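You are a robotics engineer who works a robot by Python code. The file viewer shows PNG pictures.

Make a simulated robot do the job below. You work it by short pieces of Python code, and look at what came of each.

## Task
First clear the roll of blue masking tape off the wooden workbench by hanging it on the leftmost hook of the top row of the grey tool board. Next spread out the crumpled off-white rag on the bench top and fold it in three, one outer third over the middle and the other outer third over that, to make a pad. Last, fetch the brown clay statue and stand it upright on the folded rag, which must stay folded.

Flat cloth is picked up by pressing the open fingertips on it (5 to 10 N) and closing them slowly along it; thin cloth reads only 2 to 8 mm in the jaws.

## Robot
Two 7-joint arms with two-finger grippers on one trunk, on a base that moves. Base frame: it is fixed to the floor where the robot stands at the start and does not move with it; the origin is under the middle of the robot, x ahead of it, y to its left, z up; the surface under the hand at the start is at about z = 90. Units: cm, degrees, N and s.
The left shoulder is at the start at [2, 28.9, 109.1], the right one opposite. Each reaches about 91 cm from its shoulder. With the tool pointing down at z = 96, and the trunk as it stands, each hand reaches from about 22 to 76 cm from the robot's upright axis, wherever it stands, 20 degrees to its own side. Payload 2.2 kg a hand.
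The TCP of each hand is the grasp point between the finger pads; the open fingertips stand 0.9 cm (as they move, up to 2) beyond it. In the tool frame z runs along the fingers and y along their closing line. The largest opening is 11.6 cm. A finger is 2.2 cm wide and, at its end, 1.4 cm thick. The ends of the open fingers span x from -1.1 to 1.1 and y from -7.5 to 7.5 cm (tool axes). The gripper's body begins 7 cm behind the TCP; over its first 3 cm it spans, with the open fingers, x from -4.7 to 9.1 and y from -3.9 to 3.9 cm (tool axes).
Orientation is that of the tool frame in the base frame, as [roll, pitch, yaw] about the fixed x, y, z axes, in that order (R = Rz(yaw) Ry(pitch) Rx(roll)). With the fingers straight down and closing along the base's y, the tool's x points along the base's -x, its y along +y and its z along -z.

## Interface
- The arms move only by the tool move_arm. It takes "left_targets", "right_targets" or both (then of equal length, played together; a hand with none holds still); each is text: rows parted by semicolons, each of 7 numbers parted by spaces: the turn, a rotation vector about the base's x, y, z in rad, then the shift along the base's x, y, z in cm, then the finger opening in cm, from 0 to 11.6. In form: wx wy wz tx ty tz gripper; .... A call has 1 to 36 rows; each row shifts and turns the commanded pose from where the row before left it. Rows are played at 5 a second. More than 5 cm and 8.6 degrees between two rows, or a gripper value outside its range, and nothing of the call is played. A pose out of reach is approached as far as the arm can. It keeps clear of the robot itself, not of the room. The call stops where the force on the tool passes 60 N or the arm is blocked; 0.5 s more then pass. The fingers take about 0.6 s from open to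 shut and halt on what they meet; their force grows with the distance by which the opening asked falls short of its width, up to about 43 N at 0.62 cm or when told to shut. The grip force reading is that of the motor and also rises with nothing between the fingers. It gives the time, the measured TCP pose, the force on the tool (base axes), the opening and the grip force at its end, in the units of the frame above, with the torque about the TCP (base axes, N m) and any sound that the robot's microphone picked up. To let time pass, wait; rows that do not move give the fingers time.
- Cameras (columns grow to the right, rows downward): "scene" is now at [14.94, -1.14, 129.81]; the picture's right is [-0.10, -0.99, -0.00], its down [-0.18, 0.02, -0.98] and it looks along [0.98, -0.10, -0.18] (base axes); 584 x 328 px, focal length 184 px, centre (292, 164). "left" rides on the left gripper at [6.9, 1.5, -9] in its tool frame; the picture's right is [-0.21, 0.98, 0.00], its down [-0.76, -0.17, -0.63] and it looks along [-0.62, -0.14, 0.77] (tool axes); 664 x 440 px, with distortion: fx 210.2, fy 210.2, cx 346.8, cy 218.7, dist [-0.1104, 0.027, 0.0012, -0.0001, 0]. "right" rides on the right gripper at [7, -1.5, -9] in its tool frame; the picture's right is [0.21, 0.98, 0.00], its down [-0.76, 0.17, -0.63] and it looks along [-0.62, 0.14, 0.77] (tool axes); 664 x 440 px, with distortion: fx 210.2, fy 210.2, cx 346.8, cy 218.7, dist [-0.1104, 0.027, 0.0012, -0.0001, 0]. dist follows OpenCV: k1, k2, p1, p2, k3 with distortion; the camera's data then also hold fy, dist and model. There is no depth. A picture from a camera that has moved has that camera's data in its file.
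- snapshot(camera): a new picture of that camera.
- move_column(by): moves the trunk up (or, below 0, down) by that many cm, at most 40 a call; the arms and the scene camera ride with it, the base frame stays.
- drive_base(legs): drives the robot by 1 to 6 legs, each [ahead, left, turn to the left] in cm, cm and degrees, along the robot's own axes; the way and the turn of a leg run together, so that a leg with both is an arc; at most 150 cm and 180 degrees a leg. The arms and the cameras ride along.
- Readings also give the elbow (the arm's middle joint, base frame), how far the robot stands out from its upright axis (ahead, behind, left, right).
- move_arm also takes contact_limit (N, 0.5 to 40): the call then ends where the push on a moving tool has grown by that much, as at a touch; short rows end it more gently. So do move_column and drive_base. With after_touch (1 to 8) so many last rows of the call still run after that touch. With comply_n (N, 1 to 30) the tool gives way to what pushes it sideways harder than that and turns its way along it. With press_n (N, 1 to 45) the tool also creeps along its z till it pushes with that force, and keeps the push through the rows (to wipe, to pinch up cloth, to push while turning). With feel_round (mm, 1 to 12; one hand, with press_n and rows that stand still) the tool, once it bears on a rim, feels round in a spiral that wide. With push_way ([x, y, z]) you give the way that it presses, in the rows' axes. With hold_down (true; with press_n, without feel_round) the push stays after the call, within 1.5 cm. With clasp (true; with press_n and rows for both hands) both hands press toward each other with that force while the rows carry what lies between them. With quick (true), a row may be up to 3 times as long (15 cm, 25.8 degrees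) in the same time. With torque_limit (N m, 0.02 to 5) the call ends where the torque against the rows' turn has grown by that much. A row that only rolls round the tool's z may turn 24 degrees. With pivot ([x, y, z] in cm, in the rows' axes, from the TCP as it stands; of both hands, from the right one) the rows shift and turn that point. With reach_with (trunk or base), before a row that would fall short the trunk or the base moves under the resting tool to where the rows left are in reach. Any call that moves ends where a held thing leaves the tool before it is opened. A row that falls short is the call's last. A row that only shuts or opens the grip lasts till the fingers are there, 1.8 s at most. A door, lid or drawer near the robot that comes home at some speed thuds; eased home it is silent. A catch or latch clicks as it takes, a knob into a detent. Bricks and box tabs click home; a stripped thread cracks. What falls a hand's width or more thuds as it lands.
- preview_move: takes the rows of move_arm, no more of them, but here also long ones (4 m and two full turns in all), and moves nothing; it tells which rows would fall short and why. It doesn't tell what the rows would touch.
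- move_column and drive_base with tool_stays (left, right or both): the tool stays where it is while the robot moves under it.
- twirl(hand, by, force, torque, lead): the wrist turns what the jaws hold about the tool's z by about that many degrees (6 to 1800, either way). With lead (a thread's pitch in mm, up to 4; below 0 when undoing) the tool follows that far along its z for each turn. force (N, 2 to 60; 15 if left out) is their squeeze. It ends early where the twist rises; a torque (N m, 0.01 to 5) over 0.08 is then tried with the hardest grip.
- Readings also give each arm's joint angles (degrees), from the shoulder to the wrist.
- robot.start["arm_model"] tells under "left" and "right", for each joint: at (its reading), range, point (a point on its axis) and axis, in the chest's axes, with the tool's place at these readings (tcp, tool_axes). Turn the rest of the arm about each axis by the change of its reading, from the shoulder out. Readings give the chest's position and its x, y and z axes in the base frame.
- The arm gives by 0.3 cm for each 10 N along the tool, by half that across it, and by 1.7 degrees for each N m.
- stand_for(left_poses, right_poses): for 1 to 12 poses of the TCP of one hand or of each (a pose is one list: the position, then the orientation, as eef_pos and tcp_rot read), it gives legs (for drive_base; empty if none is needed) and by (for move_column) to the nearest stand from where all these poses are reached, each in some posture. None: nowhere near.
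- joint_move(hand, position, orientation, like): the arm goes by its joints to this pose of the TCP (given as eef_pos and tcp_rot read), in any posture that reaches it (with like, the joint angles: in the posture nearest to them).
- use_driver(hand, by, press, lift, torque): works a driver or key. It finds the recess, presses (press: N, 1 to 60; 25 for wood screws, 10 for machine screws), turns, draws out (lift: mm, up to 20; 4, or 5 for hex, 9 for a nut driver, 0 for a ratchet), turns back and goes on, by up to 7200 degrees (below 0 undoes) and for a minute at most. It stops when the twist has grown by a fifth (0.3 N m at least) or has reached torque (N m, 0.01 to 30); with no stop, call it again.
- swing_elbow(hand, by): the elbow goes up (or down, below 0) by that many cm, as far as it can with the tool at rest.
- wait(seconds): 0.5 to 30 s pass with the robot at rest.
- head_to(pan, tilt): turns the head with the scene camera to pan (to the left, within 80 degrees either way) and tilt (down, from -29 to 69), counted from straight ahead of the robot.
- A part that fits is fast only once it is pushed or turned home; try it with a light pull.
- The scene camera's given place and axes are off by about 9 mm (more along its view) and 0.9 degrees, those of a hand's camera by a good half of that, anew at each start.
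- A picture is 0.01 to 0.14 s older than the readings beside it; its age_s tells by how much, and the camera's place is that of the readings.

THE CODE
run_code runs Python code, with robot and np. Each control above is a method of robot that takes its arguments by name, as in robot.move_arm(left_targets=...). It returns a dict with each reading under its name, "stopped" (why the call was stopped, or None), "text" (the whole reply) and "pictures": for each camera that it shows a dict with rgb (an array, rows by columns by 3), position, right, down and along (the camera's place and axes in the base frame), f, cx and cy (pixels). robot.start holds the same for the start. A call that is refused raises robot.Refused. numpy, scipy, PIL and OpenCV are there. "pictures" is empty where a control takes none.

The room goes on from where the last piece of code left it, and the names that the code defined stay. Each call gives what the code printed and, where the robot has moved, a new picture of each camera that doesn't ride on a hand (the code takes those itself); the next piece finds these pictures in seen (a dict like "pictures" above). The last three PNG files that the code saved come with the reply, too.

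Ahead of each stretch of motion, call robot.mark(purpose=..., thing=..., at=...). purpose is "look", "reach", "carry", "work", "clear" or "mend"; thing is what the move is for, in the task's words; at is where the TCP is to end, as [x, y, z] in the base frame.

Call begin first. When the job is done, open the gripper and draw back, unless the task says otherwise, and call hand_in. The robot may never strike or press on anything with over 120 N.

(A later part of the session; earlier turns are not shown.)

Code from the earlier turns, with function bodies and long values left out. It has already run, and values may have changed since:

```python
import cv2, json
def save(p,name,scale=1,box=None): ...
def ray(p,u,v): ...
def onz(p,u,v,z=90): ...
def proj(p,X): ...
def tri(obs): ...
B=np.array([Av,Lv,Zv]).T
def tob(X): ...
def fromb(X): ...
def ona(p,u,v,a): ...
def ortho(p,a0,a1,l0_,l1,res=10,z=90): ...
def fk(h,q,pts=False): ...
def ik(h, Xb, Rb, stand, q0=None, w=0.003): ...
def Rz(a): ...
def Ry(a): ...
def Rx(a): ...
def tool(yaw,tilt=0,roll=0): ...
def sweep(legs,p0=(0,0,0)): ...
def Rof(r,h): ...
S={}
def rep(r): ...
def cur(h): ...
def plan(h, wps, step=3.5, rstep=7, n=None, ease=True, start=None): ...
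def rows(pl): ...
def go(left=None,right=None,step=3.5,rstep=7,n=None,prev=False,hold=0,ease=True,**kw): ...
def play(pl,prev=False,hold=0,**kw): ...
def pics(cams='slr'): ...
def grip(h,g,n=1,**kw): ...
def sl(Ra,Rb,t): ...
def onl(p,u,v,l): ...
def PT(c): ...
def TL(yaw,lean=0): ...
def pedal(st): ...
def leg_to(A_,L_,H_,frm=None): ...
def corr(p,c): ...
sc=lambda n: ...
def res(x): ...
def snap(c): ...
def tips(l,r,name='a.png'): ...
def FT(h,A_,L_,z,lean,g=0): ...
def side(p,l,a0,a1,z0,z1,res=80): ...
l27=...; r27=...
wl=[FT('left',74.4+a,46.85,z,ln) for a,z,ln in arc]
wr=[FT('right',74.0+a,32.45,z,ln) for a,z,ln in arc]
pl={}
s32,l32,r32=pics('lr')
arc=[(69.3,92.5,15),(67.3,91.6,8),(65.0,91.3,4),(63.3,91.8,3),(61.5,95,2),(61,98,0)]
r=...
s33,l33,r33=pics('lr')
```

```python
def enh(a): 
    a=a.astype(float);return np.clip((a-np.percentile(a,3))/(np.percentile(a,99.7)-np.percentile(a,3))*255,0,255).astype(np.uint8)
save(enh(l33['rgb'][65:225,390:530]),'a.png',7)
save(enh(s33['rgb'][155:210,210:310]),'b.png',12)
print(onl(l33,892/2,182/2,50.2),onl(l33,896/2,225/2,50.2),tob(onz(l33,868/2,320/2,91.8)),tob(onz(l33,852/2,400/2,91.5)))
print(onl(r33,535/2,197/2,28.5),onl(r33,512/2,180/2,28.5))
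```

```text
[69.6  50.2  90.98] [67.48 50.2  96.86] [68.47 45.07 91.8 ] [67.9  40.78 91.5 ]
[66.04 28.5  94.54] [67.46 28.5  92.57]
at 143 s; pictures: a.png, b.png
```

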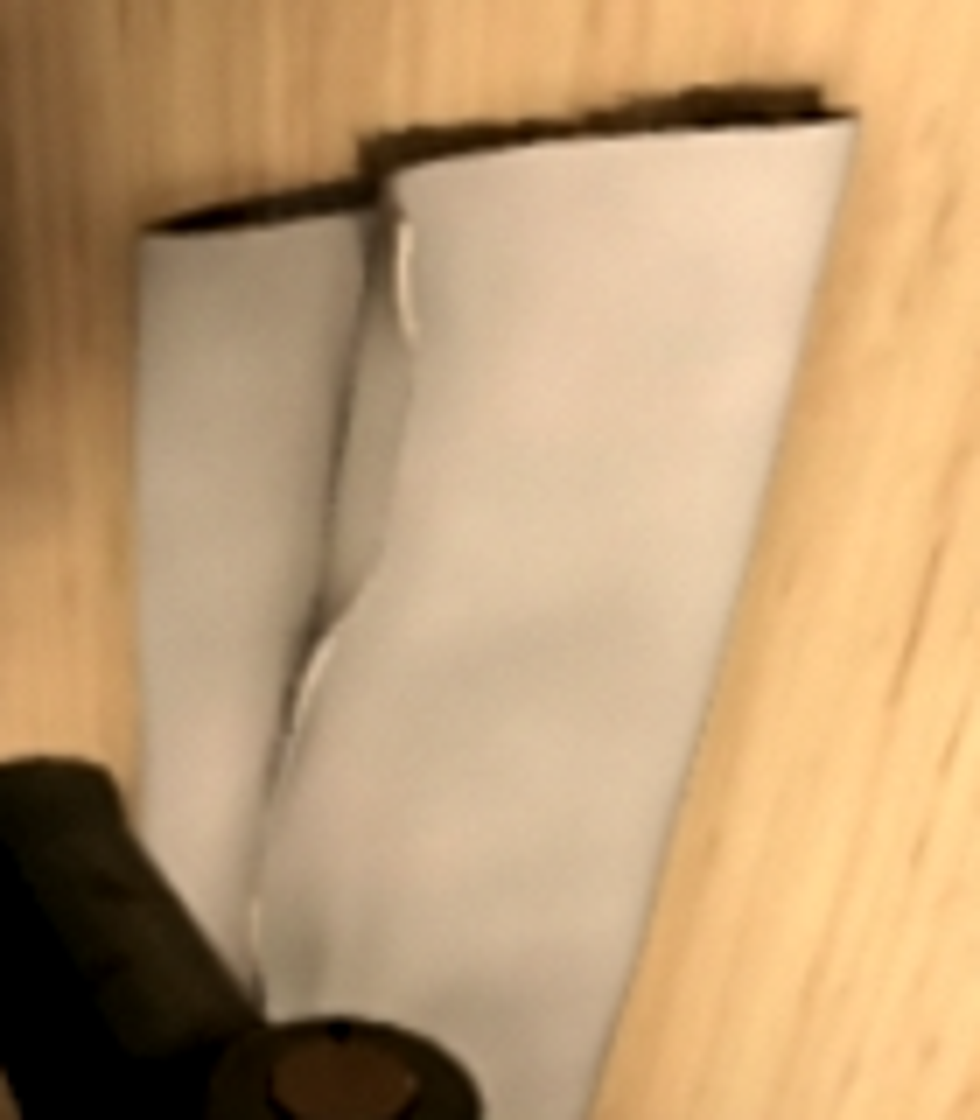

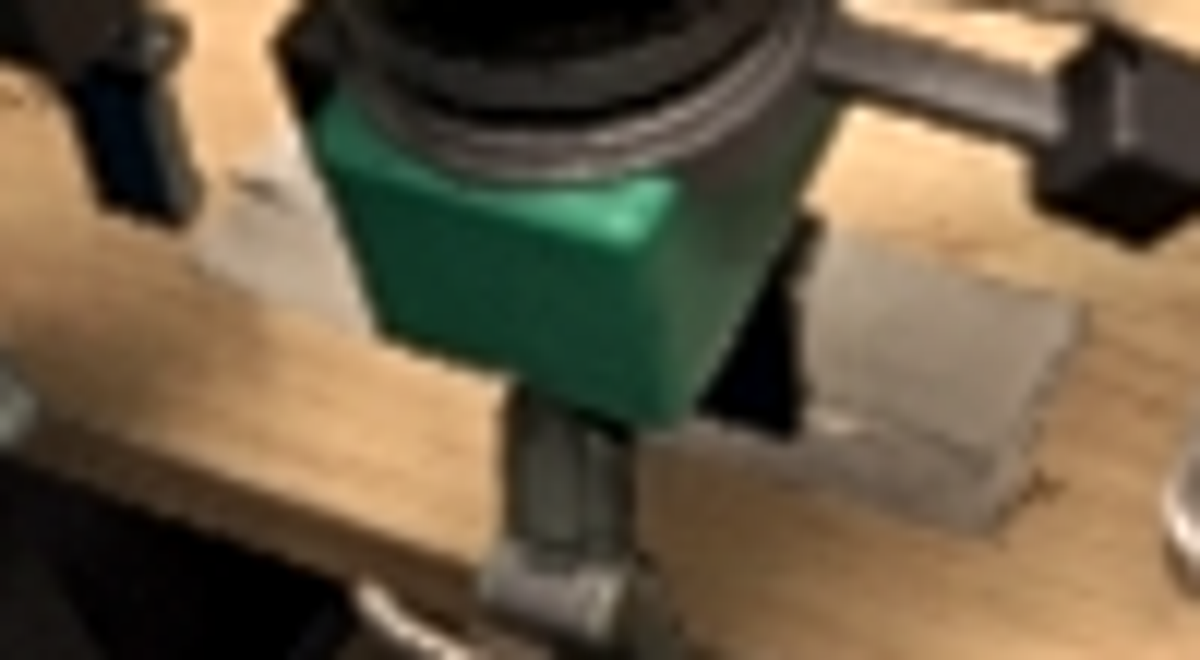

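```python
robot.mark(purpose='work',thing='top hem of the folded rag',at=list(fromb([65.3,47.6,92.5])))
wl=[FT('left',66.5,47.4,95,-2,4.6),FT('left',68.5,47.6,92.6,-2,4.6),FT('left',68.0,47.6,91.4,-2,4.6),FT('left',66.6,47.6,91.25,-2,4.6),FT('left',65.3,47.6,91.2,-2,4.6)]
wr=[FT('right',65.3,31.8,95,-2,4.6),FT('right',67.2,31.5,92.7,-2,4.6),FT('right',66.7,31.5,91.6,-2,4.6),FT('right',65.5,31.5,91.45,-2,4.6),FT('right',64.3,31.5,91.3,-2,4.6)]
r=go(left=wl,right=wr,step=1.2)
r=grip(['left','right'],4.6,8,press_n=6)
s34,l34,r34=pics('');tips(l34,r34,'b.png')
robot.mark(purpose='clear',thing='folded rag',at=list(fromb([62,31.5,102])))
r=go(left=[FT('left',65.2,47.6,93,-2,4.6),FT('left',63,49,100,0,4.6)],right=[FT('right',64.2,31.5,93,-2,4.6),FT('right',63,28,100,0,4.6)],step=2.2)
s35,l35,r35=pics('')
save(np.hstack([ortho(p,60,86,24,54,res=20,z=91) for p in (s35,l35,r35)]),'a.png')
save(np.hstack([enh(l35['rgb'][60:290,370:530]),enh(r35['rgb'][60:290,170:330])]),'c.png',5)
```

```text
t 146.7 stopped: None
left b [65.44 47.73 92.92] z [-0.03 -0.   -1.  ] y [ 1.   -0.   -0.03] F [ 0.5   0.69 -0.6 ] w 4.46 gf 0.0 q [130.0, -8.1, 21.4, 101.0, -21.3, -33.0, -82.0] el [ 45.76  49.49 141.19]
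right b [64.26 31.46 93.07] z [-0.03 -0.   -1.  ] y [-1.   -0.    0.03] F [-0.11  0.53 -0.3 ] w 4.44 gf 0.0 q [111.1, 7.9, 58.0, 109.9, -75.9, -55.9, 31.7] el [ 77.29   5.38 131.82]
robot [30.29 14.05] 30.3 chest [ 30.5   14.41 120.23] [-34.6, 14.4]
  > left joints allow a turn about the tool's z of: [120.0, -50.0]
  > right joints allow a turn about the tool's z of: [170.0, -200.0]
t 148.5 stopped: None
left b [65.4  47.69 92.29] z [-0.02 -0.   -1.  ] y [ 1.    0.   -0.02] F [0.47 0.19 5.2 ] w 4.5 gf 0.6 q [129.3, -8.4, 21.0, 100.9, -21.5, -31.8, -81.7] el [ 45.82  49.11 140.82]
right b [64.43 31.54 92.33] z [-0.03  0.   -1.  ] y [-1.   -0.    0.03] F [ 0.25 -1.28  5.5 ] w 4.44 gf 0.5 q [110.7, 7.3, 57.2, 109.7, -76.9, -55.0, 32.3] el [ 77.11   5.83 131.68]
robot [30.29 14.05] 30.3 chest [ 30.43  14.18 120.23] [-34.6, 14.4]
  > left_mean force: [0.04, -0.14, 3.24]
  > right_mean force: [0.15, -0.09, 3.21]
  > left joints allow a turn about the tool's z of: [120.0, -60.0]
  > right joints allow a turn about the tool's z of: [170.0, -200.0]
t 150.2 stopped: None
left b [ 63.06  48.97 101.45] z [-0.02 -0.   -1.  ] y [ 1.   -0.   -0.02] F [-0.14  0.39 -0.6 ] w 4.4 gf 0.0 q [141.8, -2.1, 23.6, 107.2, -20.7, -39.0, -83.6] el [ 39.69  50.18 147.4 ]
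right b [ 62.71  27.8  101.42] z [-0.01 -0.   -1.  ] y [-1.    0.    0.01] F [-0.33  0.14  0.2 ] w 4.44 gf 0.1 q [121.0, 13.6, 63.7, 118.9, -69.2, -61.3, 33.1] el [ 76.71   0.95 137.55]
robot [30.29 14.05] 30.3 chest [ 30.45  14.34 120.15] [-34.6, 14.4]
  > left joints allow a turn about the tool's z of: [120.0, -80.0]
  > right joints allow a turn about the tool's z of: [190.0, -210.0]
at 150 s; pictures: scene, b.png, a.png, c.png
```

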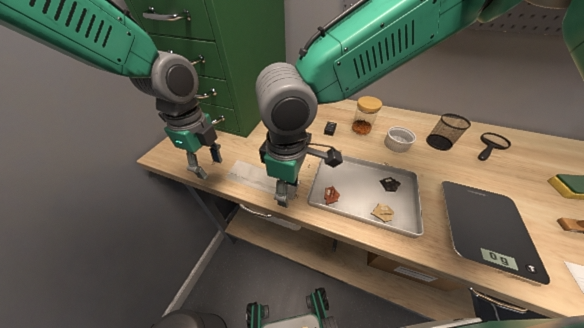

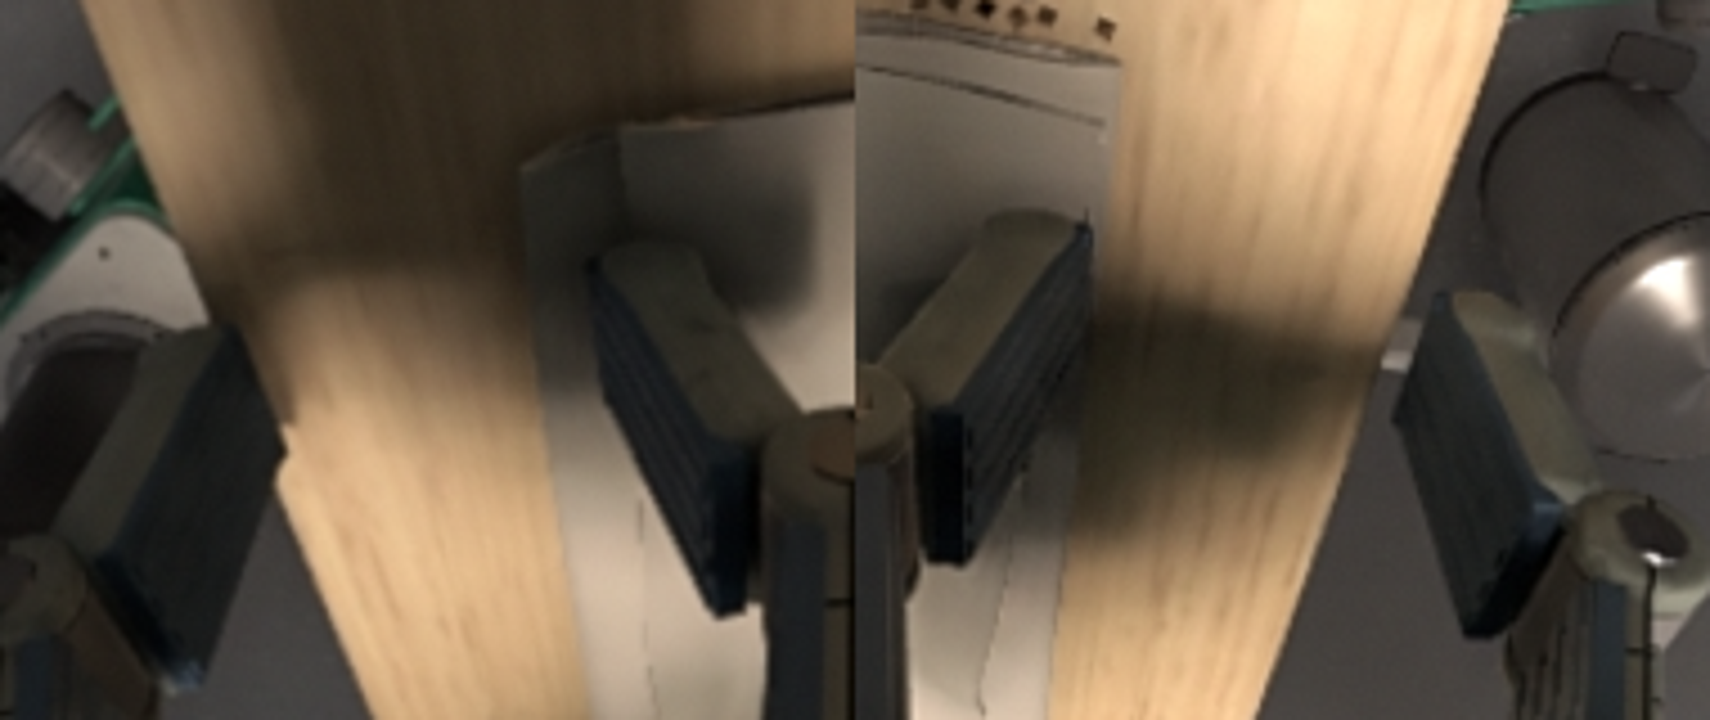

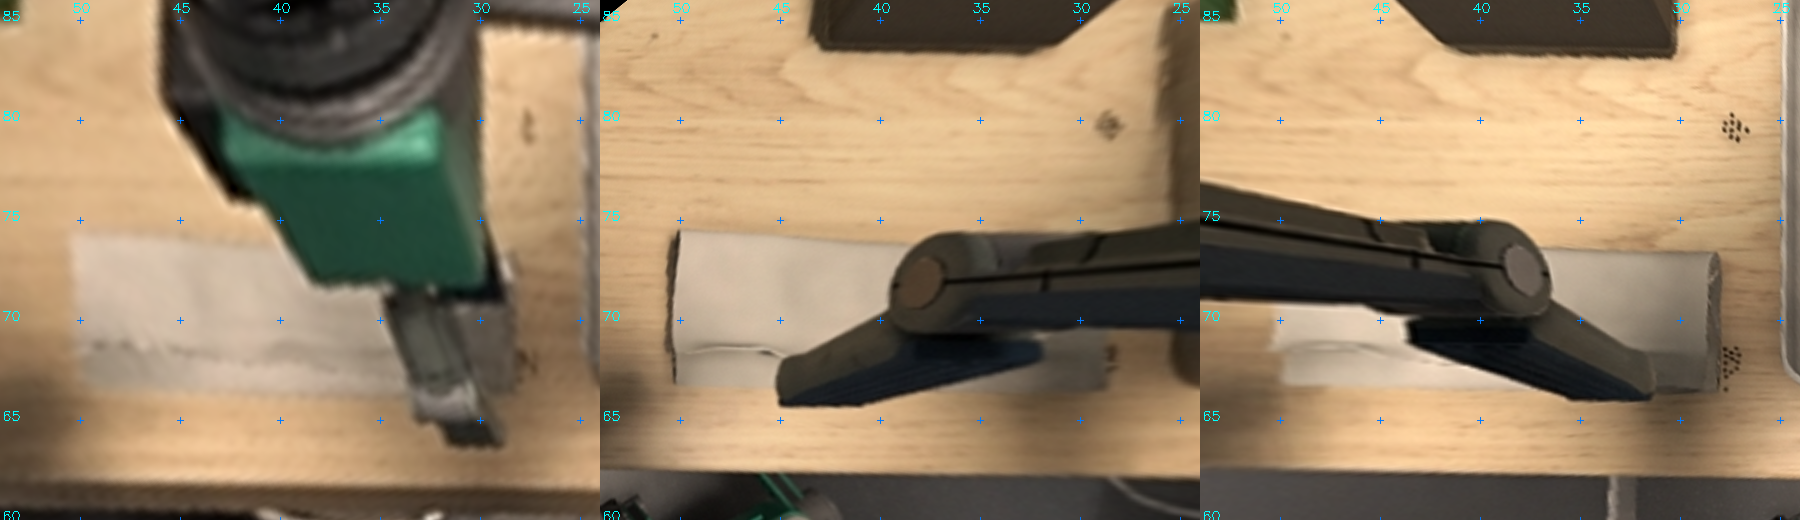

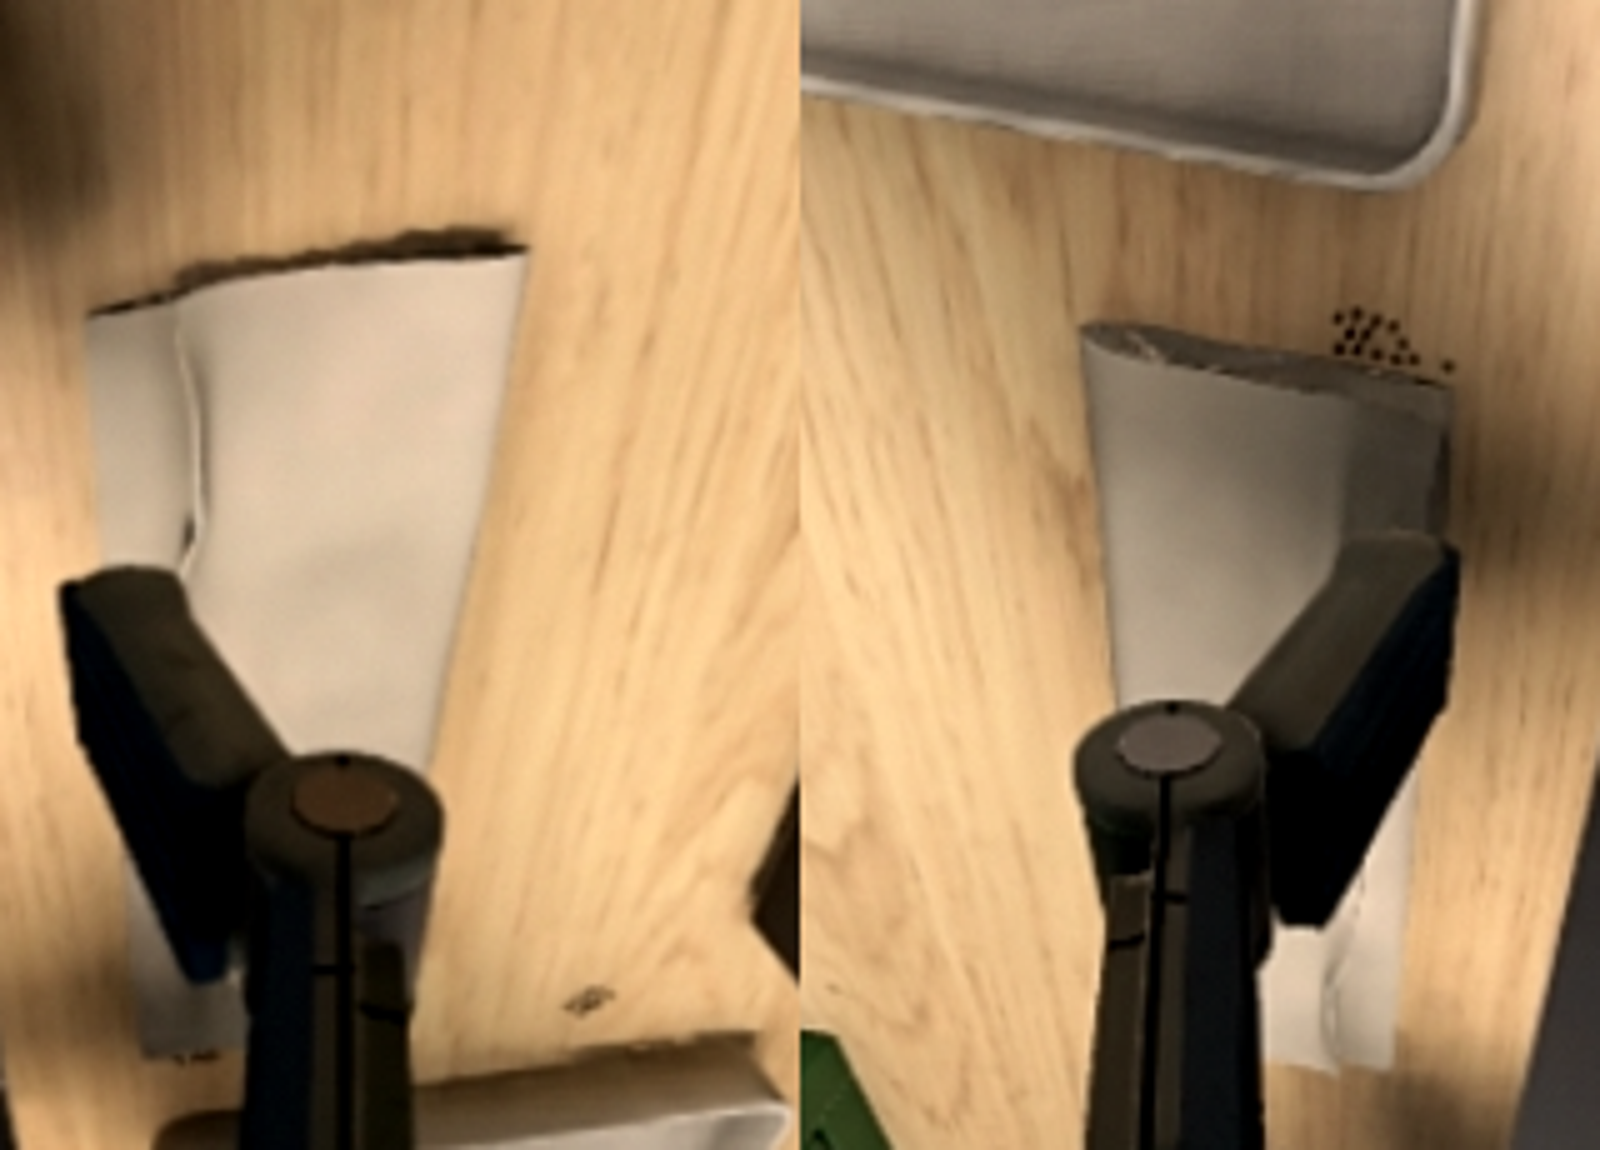

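```python
def virt(p,az,el,f=500,W=800,H=900,g=.55):
    al=Rz(az)@Ry(-el)@[1,0,0];ri=Rz(az)@[0,-1,0];dn=np.cross(al,ri)
    U,V=np.meshgrid(np.arange(W)-W/2,np.arange(H)-H/2)
    D=(al+U[...,None]/f*ri+V[...,None]/f*dn)@B.T
    uv=proj(p,(p['position']+D*100).reshape(-1,3)).reshape(2,H,W).astype(np.float32)
    im=cv2.remap(p['rgb'],uv[0]-.5,uv[1]-.5,cv2.INTER_CUBIC);im[D@p['along']<.1]=0
    q=dict(position=p['position'],along=B@al,right=B@ri,down=B@dn,f=f,cx=W/2,cy=H/2,rgb=(255*(im/255)**g).astype(np.uint8));return q
v1=virt(l27,185,0,700);v2=virt(r27,175,0,700)
save(np.hstack([v1['rgb'],v2['rgb']]),'a.png')
save((255*(np.hstack([ortho(p,-170,80,-120,100,res=4,z=0) for p in (l33,r33)])/255)**.6).astype(np.uint8),'b.png')
```

```text
at 150 s; pictures: a.png, b.png
```

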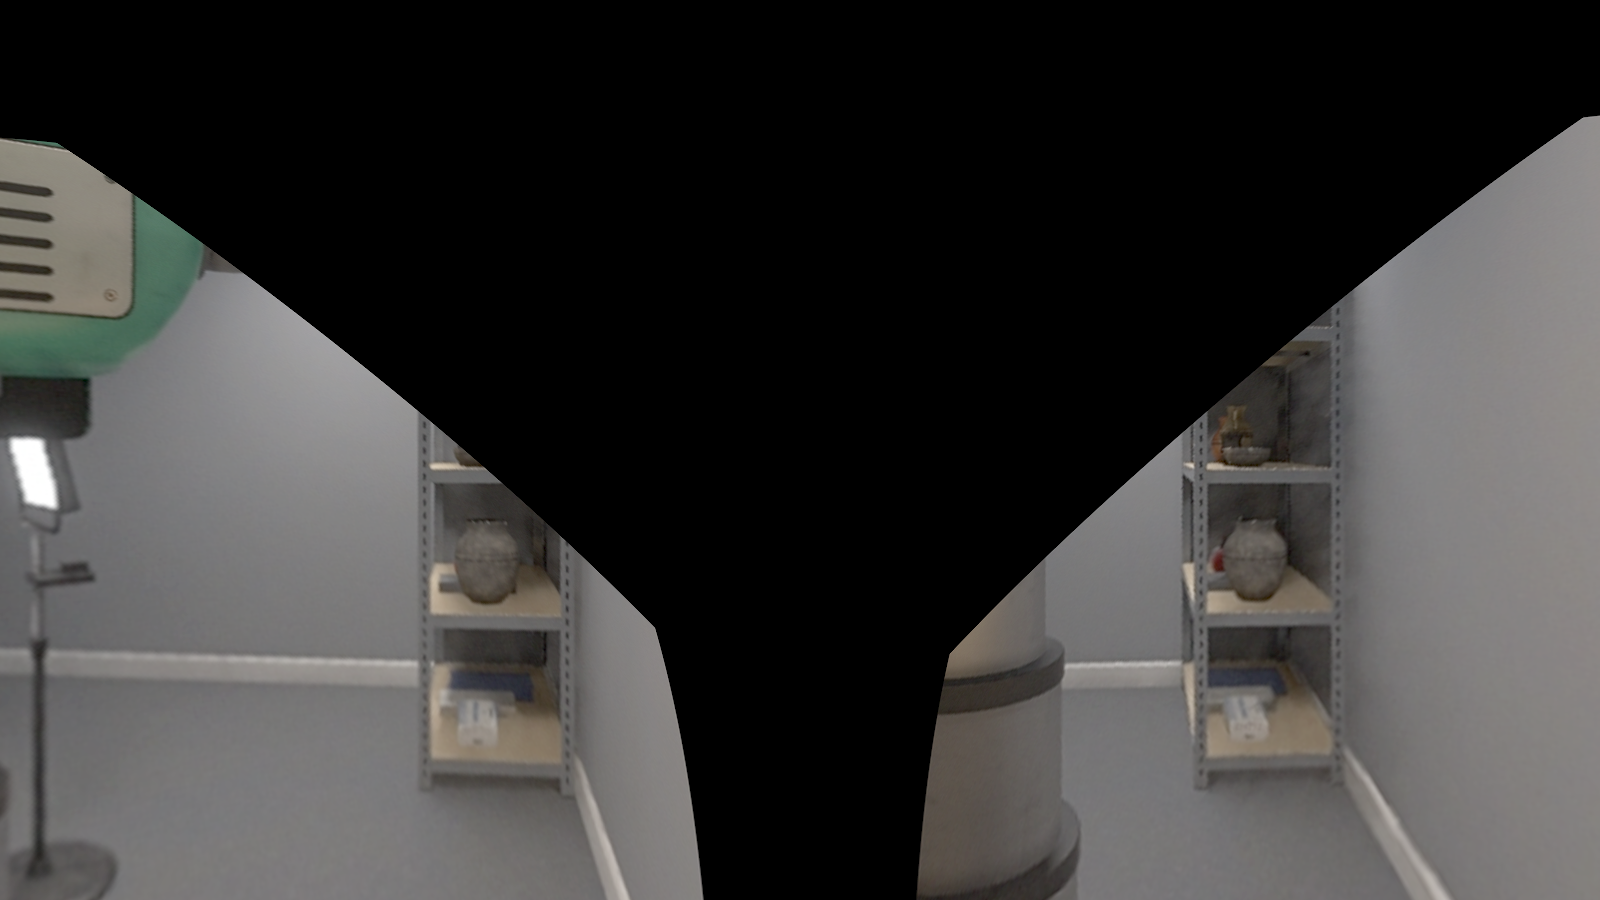

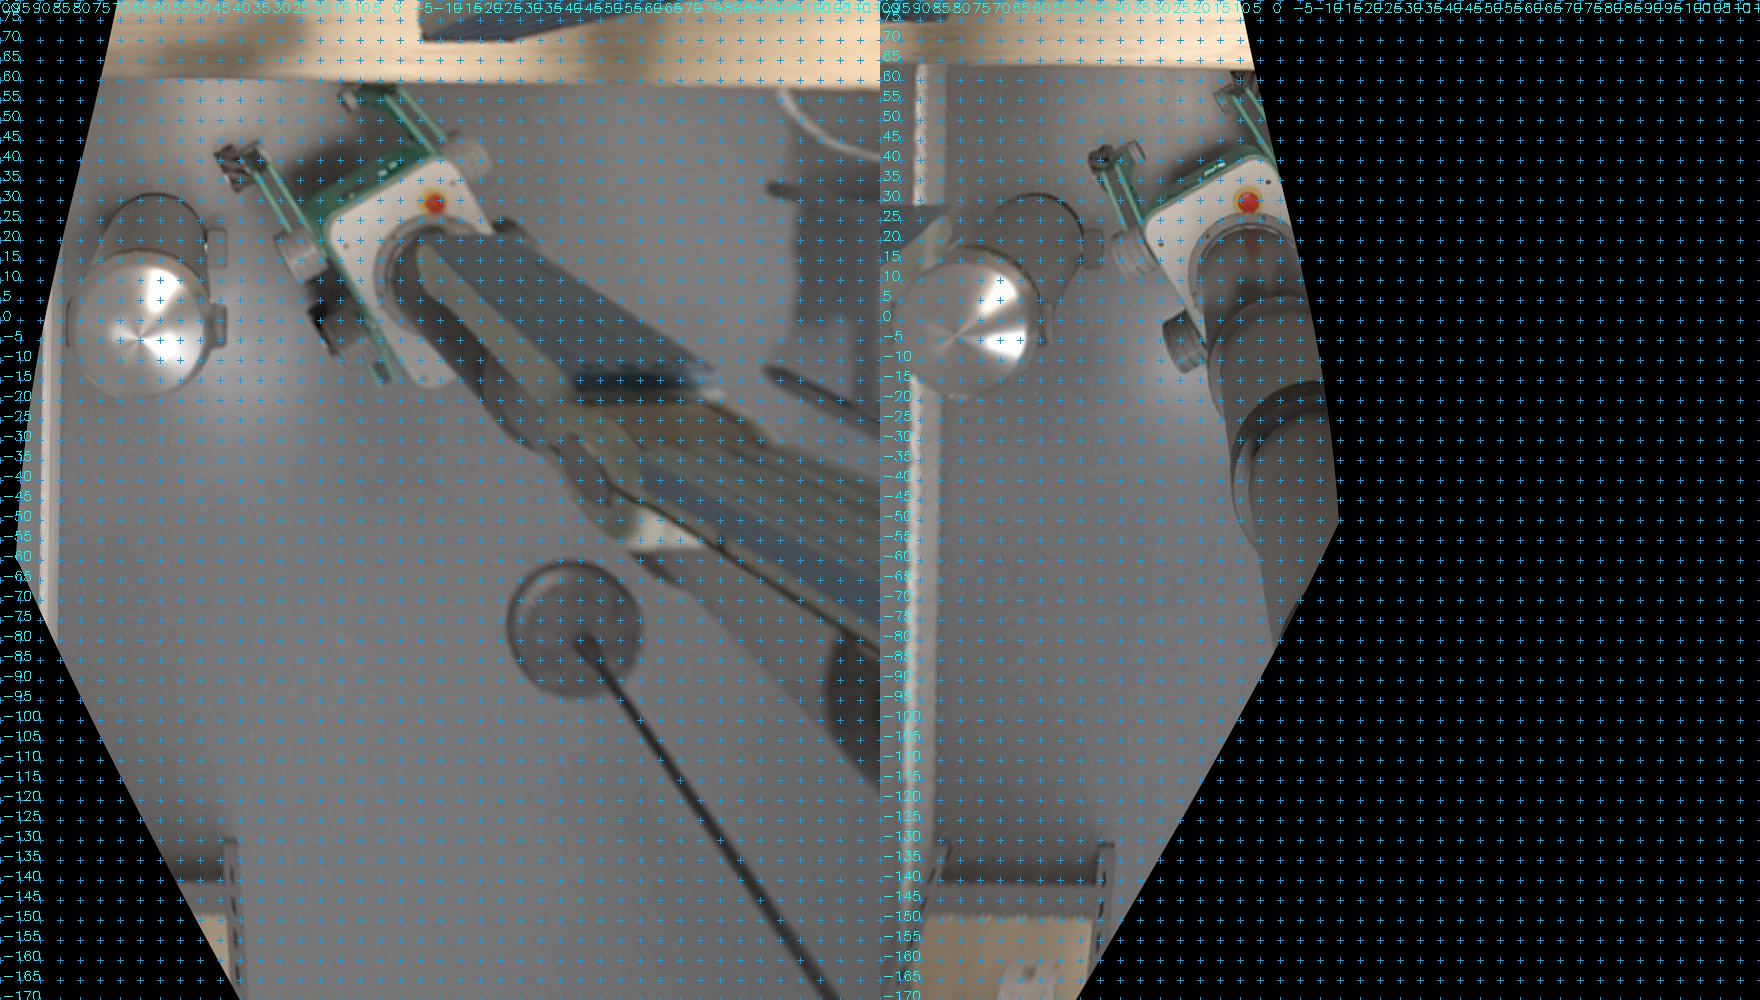

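```python
print(tob(onz(v1,200,684,0)),tob(onz(v1,410,688,0)),tob(onz(v2,1120-800,689,0)),tob(onz(v1,425,790,0)),S['stands out'])
print(ona(v1,430,468,-132),ona(v2,1260-800,468,-132),ona(v2,1300-800,335,-132),ona(v1,20,440,-78),ona(v1,75,505,-78),ona(v1,92,575,-78))
print(onl(v2,1185-800,565,41),onl(v2,1236-800,406,55))
def box(a0,a1,l0,l1):
    return np.array([[a,l] for a in np.arange(a0,a1+.1,2) for l in (l0,l1)]+[[a,l] for l in np.arange(l0,l1+.1,2) for a in (a0,a1)])
def circ(a,l,r): return np.array([[a+r*np.cos(t),l+r*np.sin(t)] for t in np.linspace(0,6.28,30)])
LOW={'bin':np.vstack([box(15.9,24.6,43.2,50),circ(19,61,13)]),'lamp':circ(-78,-44,17.5),'shelf':box(-215,-131,41,84),'bench':box(69,72,-62,76),'table':box(-30,40,-130,-80),'wall':box(-218,-216,-150,84)}
HIGH={'lamp':circ(-78,-44,16),'shelf':box(-215,-131,41,84),'cab':box(82,90,53,82),'lwall':box(-216,120,84,86),'wall':box(-218,-216,-150,84),'table':box(-30,40,-130,-80)}
def check(legs,start,pts):
    x=np.array(start[:2],float);h=start[2];m={}
    for a,l,t in legs:
        for i in range(40):
            x=x+Rz(h+t/80)[:2,:2]@[a/40,l/40];h+=t/40;Rm=Rz(h)[:2,:2]
            for k,P in LOW.items():
                d=np.linalg.norm(np.maximum(np.abs((P-x)@Rm+[1.3,0])-[29.5,23.5],0),axis=1).min();m['L'+k]=min(m.get('L'+k,99),round(d,1))
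            for k,P in HIGH.items():
                q=(P-x)@Rm;d=min((np.linalg.norm(q-p[:2],axis=1)-p[2]).min() for p in pts);m['H'+k]=min(m.get('H'+k,99),round(d,1))
    return {k:float(v) for k,v in m.items()},x,h
def bodypts():
    x=S['robot x, y, heading'];o=[np.array([2,29,8.]),np.array([2,-29,8.])]
    for h in ('left','right'):
        for k,rad in ((h+'_elbow',8),(h+'_eef_pos',10)):
            o.append(np.r_[(Rz(-x[2])@(np.array(S[k])-[x[0],x[1],0]))[:2],rad])
    return o
def here(): x=S['robot x, y, heading'];return [*tob([x[0],x[1],0])[:2],x[2]+33.6]
def route(ws):
    f=here();L=[]
    for w in ws: L.append(leg_to(*w,frm=f));f=w
    return L
print(bodypts())
legs=route([(0,3,50),(-50,8,180),(-100,3,185),(-155,-28,120),(-165,-32,90)]);print(legs,check(legs,here(),bodypts()))
```

```text
[-215.07  -58.06    0.  ] [-217.88   31.89   -0.  ] [-220.05   17.4     0.  ] [-130.08   42.74    0.  ] [53.7, 30.5, 35.0, 42.2]
[-132.     44.13   94.85] [-132.     61.6    95.14] [-132.     73.84  135.33] [-78.   -48.58 102.52] [-78.   -35.23  87.53] [-78.   -31.14  71.48]
[-162.48   41.     61.25] [-136.87   55.    114.06]
[array([ 2., 29.,  8.]), array([  2., -29.,   8.]), array([26.35, 26.45,  8.  ]), array([45.91, 13.62, 10.  ]), array([ 33.47, -34.73,   8.  ]), array([34.94, -4.49, 10.  ])]
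[[-30.42, 11.14, 19.7], [32.12, 54.08, 130.0], [50.19, 2.82, 5.0], [36.39, 55.84, -65.0], [-1.29, 10.82, -30.0]] ({'Lbin': 0.0, 'Llamp': 0.0, 'Lshelf': 16.9, 'Lbench': 3.3, 'Ltable': 44.3, 'Lwall': 26.2, 'Hlamp': -3.3, 'Hshelf': -2.8, 'Hcab': 10.4, 'Hlwall': 6.9, 'Hwall': 14.0, 'Htable': 55.0}, array([-165.01,  -32.01]), 90.0)
at 150 s; pictures: none, as the robot has not moved
```

```python
bp=bodypts()
for ws in ([(12,3,33),(-12,0,70),(-35,6,130),(-60,10,175),(-100,6,180)],[(10,2,35),(-15,2,80),(-40,10,140),(-65,12,180),(-100,8,180)]):
    legs=route(ws);print(legs,check(legs,here(),bp))
    for tail in ([(-135,-15,175),(-160,-30,130),(-170,-30,90)],[(-130,-12,180),(-155,-32,140),(-170,-30,90)]):
        print('  ',check(route(ws+tail)[5:],ws[-1],bp))
```

```text
[[-21.37, 0.19, 2.7], [-17.59, 17.21, 37.0], [10.37, 22.63, 60.0], [24.65, 8.2, 45.0], [39.8, 5.74, 5.0]] ({'Lbin': 3.7, 'Llamp': 9.0, 'Lshelf': 11.8, 'Lbench': 3.0, 'Ltable': 43.0, 'Lwall': 87.8, 'Hlamp': 0.0, 'Hshelf': -7.6, 'Hcab': 9.9, 'Hlwall': 18.8, 'Hwall': 60.1, 'Htable': 51.8}, array([-100.,    6.]), 179.9999999999999)
   ({'Lbin': 81.6, 'Llamp': 0.0, 'Lshelf': 12.2, 'Lbench': 99.0, 'Ltable': 73.7, 'Lwall': 19.0, 'Hlamp': 8.3, 'Hshelf': -6.9, 'Hcab': 99.0, 'Hlwall': 35.8, 'Hwall': 6.1, 'Htable': 84.2}, array([-170.,  -30.]), 90.0)
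   ({'Lbin': 81.5, 'Llamp': 0.8, 'Lshelf': 12.1, 'Lbench': 99.0, 'Ltable': 73.8, 'Lwall': 20.0, 'Hlamp': 8.2, 'Hshelf': -6.9, 'Hcab': 99.0, 'Hlwall': 35.7, 'Hwall': 7.1, 'Htable': 84.1}, array([-170.,  -30.]), 90.0)
[[-23.59, 0.8, 4.7], [-13.78, 21.64, 45.0], [16.83, 21.74, 60.0], [24.67, 6.81, 40.0], [35.0, 4.0, 0.0]] ({'Lbin': 2.8, 'Llamp': 11.0, 'Lshelf': 9.9, 'Lbench': 3.0, 'Ltable': 45.1, 'Lwall': 87.8, 'Hlamp': 1.6, 'Hshelf': -7.9, 'Hcab': 10.0, 'Hlwall': 17.0, 'Hwall': 60.1, 'Htable': 51.4}, array([-100.01,    8.  ]), 180.0)
   ({'Lbin': 81.0, 'Llamp': 0.6, 'Lshelf': 10.2, 'Lbench': 99.0, 'Ltable': 75.1, 'Lwall': 19.0, 'Hlamp': 9.5, 'Hshelf': -7.4, 'Hcab': 99.0, 'Hlwall': 33.8, 'Hwall': 6.1, 'Htable': 85.4}, array([-170.,  -30.]), 90.0)
   ({'Lbin': 80.9, 'Llamp': 1.3, 'Lshelf': 10.2, 'Lbench': 99.0, 'Ltable': 75.4, 'Lwall': 20.0, 'Hlamp': 9.5, 'Hshelf': -7.4, 'Hcab': 99.0, 'Hlwall': 33.8, 'Hwall': 7.1, 'Htable': 85.4}, array([-170.,  -30.]), 90.0)
at 150 s; pictures: none, as the robot has not moved
```

```python
legs=route([(12,3,33),(-12,0,70),(-35,7,130),(-58,12,182)]);print(check(legs,here(),bp))
robot.mark(purpose='reach',thing='brown clay statue',at=list(fromb([-165,50,105])))
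r=robot.drive_base(legs=legs);rep(r)
r=robot.head_to(pan=0,tilt=22);S.update(r)
s36,l36,r36=pics('s')
```

```text
({'Lbin': 3.7, 'Llamp': 14.3, 'Lshelf': 44.5, 'Lbench': 3.0, 'Ltable': 43.0, 'Lwall': 99.0, 'Hlamp': 5.2, 'Hshelf': 30.3, 'Hcab': 9.9, 'Hlwall': 17.7, 'Hwall': 99.0, 'Htable': 51.8}, array([-58.01,  11.99]), 182.00000000000034)
t 158.9 stopped: None
left b [-103.86   -4.    101.47] z [ 0.02 -0.   -1.  ] y [-0.89  0.46 -0.02] F [-0.31 -0.44  0.7 ] w 4.4 gf 0.0 q [141.8, -2.1, 23.6, 107.2, -20.7, -39.0, -83.6] el [-84.   -16.04 147.18]
right b [-93.86  14.43 101.57] z [ 0.01 -0.   -1.  ] y [ 0.89 -0.46  0.01] F [ 0.33 -0.14 -1.  ] w 4.44 gf 0.0 q [120.9, 13.6, 63.7, 118.9, -69.2, -61.3, 33.1] el [-93.47  44.49 137.93]
robot [-58.34  10.98] 182.6 chest [-58.84  11.44 120.17] [-34.7, 14.3]
at 160 s; pictures: scene, s.png
```

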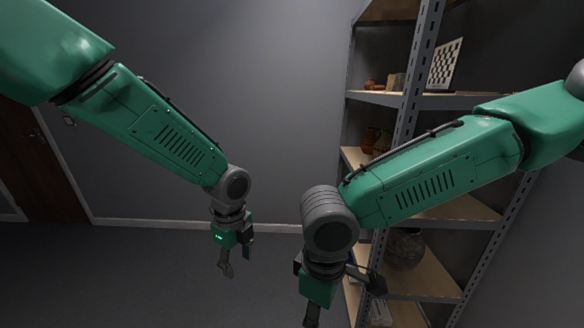

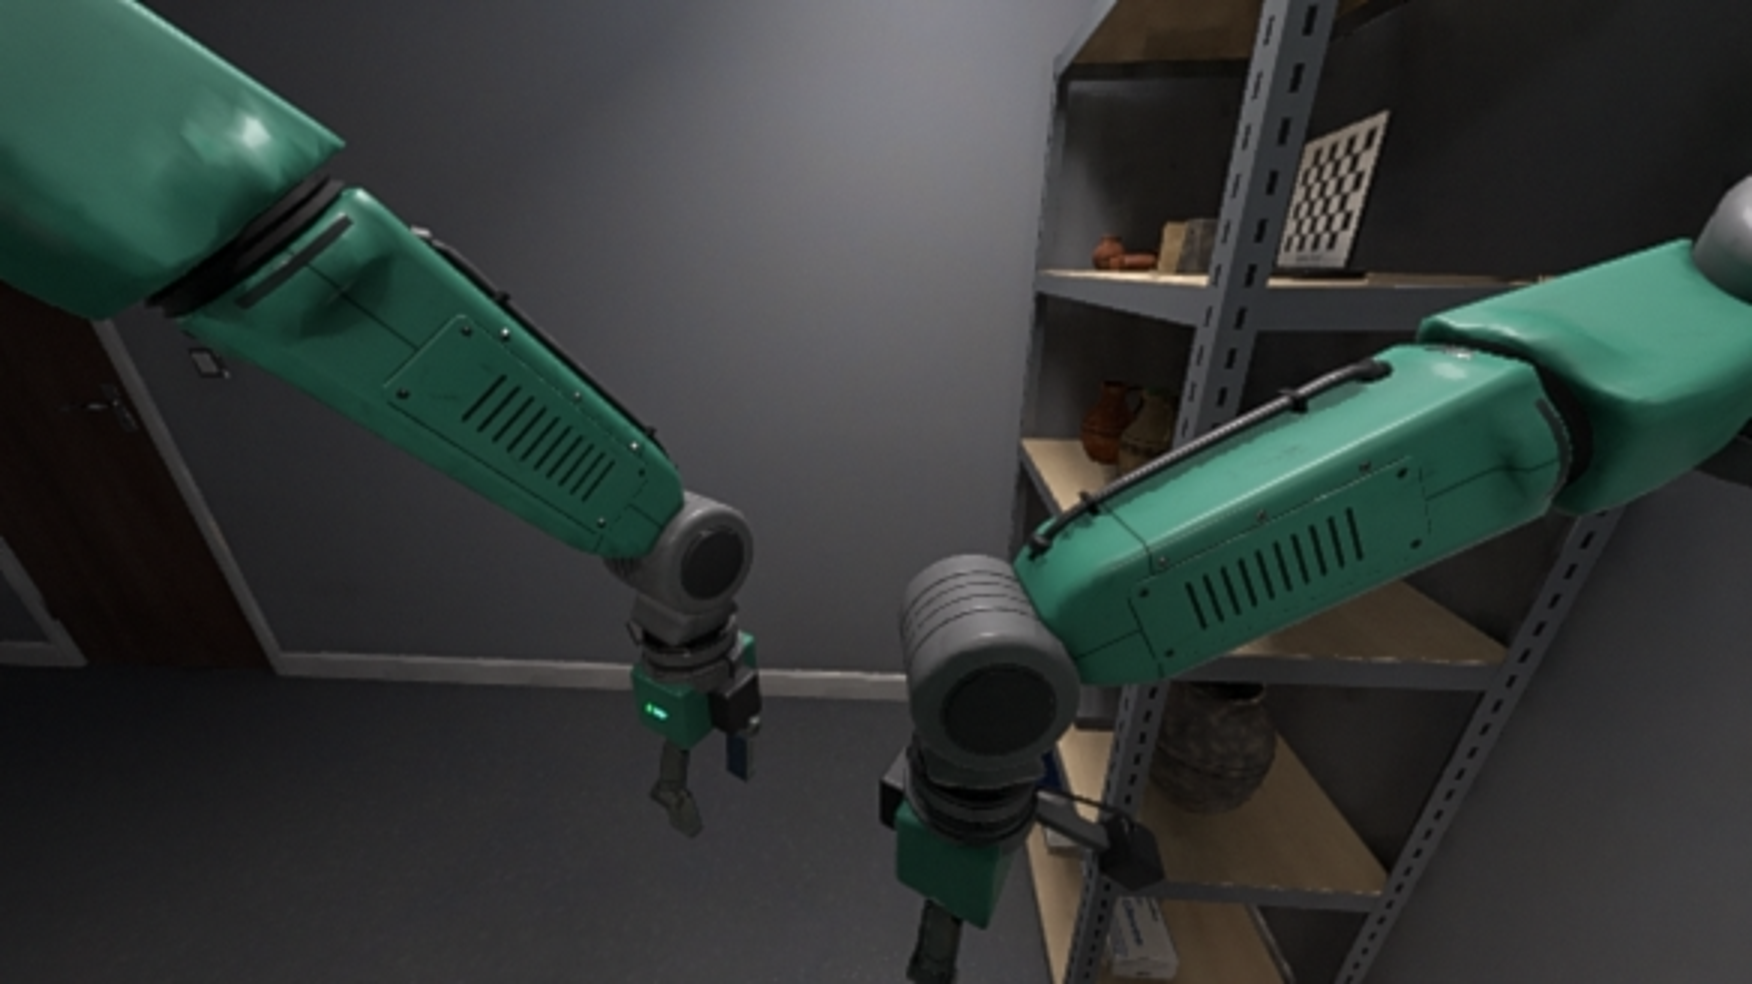

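```python
print(tob(onz(s36,300/3,676/3,0)),tob(onz(s36,880/3,699/3,0)),tob(onz(s36,1022/3,440/3,95)),tob(onz(s36,1505/3,662/3,95)))
from scipy.optimize import minimize
bp=bodypts();HIGH['lamp']=circ(-78,-42,12);h0=here()
LOW0,HIGH0=LOW,HIGH
LOW={k:LOW0[k] for k in ('lamp','shelf','wall')};HIGH={k:HIGH0[k] for k in ('lamp','shelf','wall')}
for ws in ([(-100,0,195),(-135,-22,180),(-160,-34,125),(-166,-35,90)],[(-92,2,205),(-125,-18,195),(-155,-34,140),(-166,-35,90)],[(-85,4,210),(-120,-14,205),(-152,-33,150),(-166,-35,90)]):
    print(route(ws),check(route(ws),h0,bp))
```

```text
[-225.47 -211.48    0.  ] [-222.2     3.79    0.  ] [-217.88   42.92   95.  ] [-129.31   82.5    95.  ]
[[42.93, 4.51, 12.5], [37.68, 17.29, -15.0], [17.29, 23.06, -55.0], [0.86, 6.12, -35.0]] ({'Llamp': 0.0, 'Lshelf': 22.0, 'Lwall': 20.6, 'Hlamp': -1.5, 'Hshelf': 1.6, 'Hwall': 8.9}, array([-166.,  -35.]), 90.0)
[[35.05, 0.72, 22.5], [37.9, 7.52, -10.0], [26.84, 22.99, -55.0], [3.86, 10.73, -50.0]] ({'Llamp': 0.0, 'Lshelf': 25.9, 'Lwall': 22.3, 'Hlamp': -4.0, 'Hshelf': 5.4, 'Hwall': 7.3}, array([-165.99,  -35.02]), 90.0)
[[27.81, -0.78, 27.5], [39.37, -0.2, -5.0], [32.37, 21.18, -55.0], [5.52, 13.74, -60.0]] ({'Llamp': 0.0, 'Lshelf': 29.0, 'Lwall': 22.8, 'Hlamp': -5.2, 'Hshelf': 8.4, 'Hwall': 7.6}, array([-166.  ,  -34.99]), 90.0)
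at 160 s; pictures: none, as the robot has not moved
```

```python
def cost(v):
    ws=[tuple(v[0:3]),tuple(v[3:6]),tuple(v[6:9]),(-166,-35,90)]
    m=check(route(ws),h0,bp)[0];m['Hlamp']+=4
    return sum(np.exp(-x/2.5) for x in m.values())
v=np.array([-95,8,200,-128,-12,200,-155,-33,145.]);c=cost(v);rng=np.random.default_rng(0)
for i in range(250):
    v2=v+rng.normal(size=9)*[2,2,4]*3 if False else v+rng.normal(size=9)*np.tile([1.5,1.5,3],3)*(rng.random(9)<.4)
    c2=cost(v2)
    if c2<c: v,c=v2,c2
ws_out=[tuple(v[0:3]),tuple(v[3:6]),tuple(v[6:9]),(-166,-35,90)]
print(v,route(ws_out),check(route(ws_out),h0,bp))
```

```text
[ -94.24    7.61  220.29 -142.86  -10.6   213.25 -149.92  -26.57  133.92] [[35.29, -10.15, 37.79], [49.89, -14.52, -7.04], [5.68, 18.06, -79.33], [-1.85, 18.51, -43.92]] ({'Llamp': 9.0, 'Lshelf': 14.5, 'Lwall': 26.1, 'Hlamp': 3.5, 'Hshelf': 4.8, 'Hwall': 12.8}, array([-166.,  -35.]), 90.0000000000005)
at 160 s; pictures: none, as the robot has not moved
```

```python
ws_out=[(-94,7.5,220),(-142,-16,210),(-159,-32,145),(-166,-35,90)]
m=check(route(ws_out),h0,bp)[0];print(m)
if min(m['Llamp'],m['Hshelf'],m['Hwall'])>6:
    r=robot.drive_base(legs=route(ws_out));rep(r)
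    s37,l37,r37=pics('s')
```

```text
{'Llamp': 8.8, 'Lshelf': 20.7, 'Lwall': 19.3, 'Hlamp': 1.9, 'Hshelf': 4.9, 'Hwall': 1.8}
at 160 s; pictures: none, as the robot has not moved
```

```python
ws_out=[(-94,5.5,220),(-141,-14,210),(-151,-28,134),(-166,-35,90)]
m=check(route(ws_out),h0,bp)[0];print(m)
if min(m['Llamp'],m['Hshelf'],m['Hwall'])>6:
    r=robot.drive_base(legs=route(ws_out));rep(r)
    s37,l37,r37=pics('s')
```

```text
{'Llamp': 7.3, 'Lshelf': 19.6, 'Lwall': 25.7, 'Hlamp': 0.9, 'Hshelf': 5.6, 'Hwall': 12.1}
at 160 s; pictures: none, as the robot has not moved
```

```python
ws_out=[(-78,11,216),(-141,-14,210),(-151,-28,134),(-166,-35,90)]
m=check(route(ws_out),h0,bp)[0];print(m)
if min(m['Llamp'],m['Hshelf'],m['Hwall'])>6:
    r=robot.drive_base(legs=route(ws_out));rep(r)
    s37,l37,r37=pics('s')
```

```text
{'Llamp': 4.0, 'Lshelf': 19.7, 'Lwall': 25.7, 'Hlamp': -2.4, 'Hshelf': 9.9, 'Hwall': 12.1}
at 160 s; pictures: none, as the robot has not moved
```

```python
ws_out=[(-76,11,214),(-100,5,218),(-141,-13,210),(-151,-28,134),(-166,-35,90)]
m=check(route(ws_out),h0,bp)[0];print(m)
if min(m['Llamp'],m['Hshelf'],m['Hwall'])>6:
    r=robot.drive_base(legs=route(ws_out));rep(r)
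    s37,l37,r37=pics('s')
```

```text
{'Llamp': 3.9, 'Lshelf': 18.6, 'Lwall': 25.7, 'Hlamp': -2.4, 'Hshelf': 10.0, 'Hwall': 12.2}
at 160 s; pictures: none, as the robot has not moved
```

```python
tail=[(-141,-14,210),(-151,-28,134),(-166,-35,90)]
def cost(v):
    m=check(route([tuple(v[0:3]),tuple(v[3:6]),tail[0]]),h0,bp)[0];m['Hlamp']+=6
    return sum(np.exp(-x/1.5) for x in m.values())
v=np.array([-78,13,206,-100,6,218.]);c=cost(v)
for i in range(250):
    v2=v+rng.normal(size=6)*np.tile([1,1,2],2)*(rng.random(6)<.5);c2=cost(v2)
    if c2<c*.99: v,c=v2,c2
ws_out=[tuple(v[0:3]),tuple(v[3:6])]+tail
m=check(route(ws_out),h0,bp)[0];print(v,m)
if min(m['Llamp'],m['Hshelf'],m['Hwall'])>6:
    r=robot.drive_base(legs=route(ws_out));rep(r)
    s37,l37,r37=pics('s')
```

```text
[-73.02  18.94 215.14 -97.71   8.89 218.38] {'Llamp': 9.5, 'Lshelf': 19.2, 'Lwall': 25.7, 'Hlamp': 3.2, 'Hshelf': 8.0, 'Hwall': 12.1}
t 171.7 stopped: None
left b [-179.67   11.75  101.47] z [-0.01 -0.02 -1.  ] y [ 0.51  0.86 -0.02] F [ 1.   -0.06 -1.1 ] w 4.4 gf 0.0 q [141.8, -2.2, 23.6, 107.2, -20.7, -39.0, -83.6] el [-192.53   -7.41  147.07]
right b [-161.66    0.84  101.53] z [-0.   -0.01 -1.  ] y [-0.51 -0.86  0.01] F [-0.03  0.58 -0.3 ] w 4.44 gf 0.1 q [120.9, 13.6, 63.7, 119.0, -69.2, -61.2, 33.1] el [-131.61   -1.    137.83]
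robot [-166.62  -34.4 ] 89.6 chest [-166.51  -33.89  120.2 ] [-34.7, 14.3]
at 172 s; pictures: scene, s.png
```

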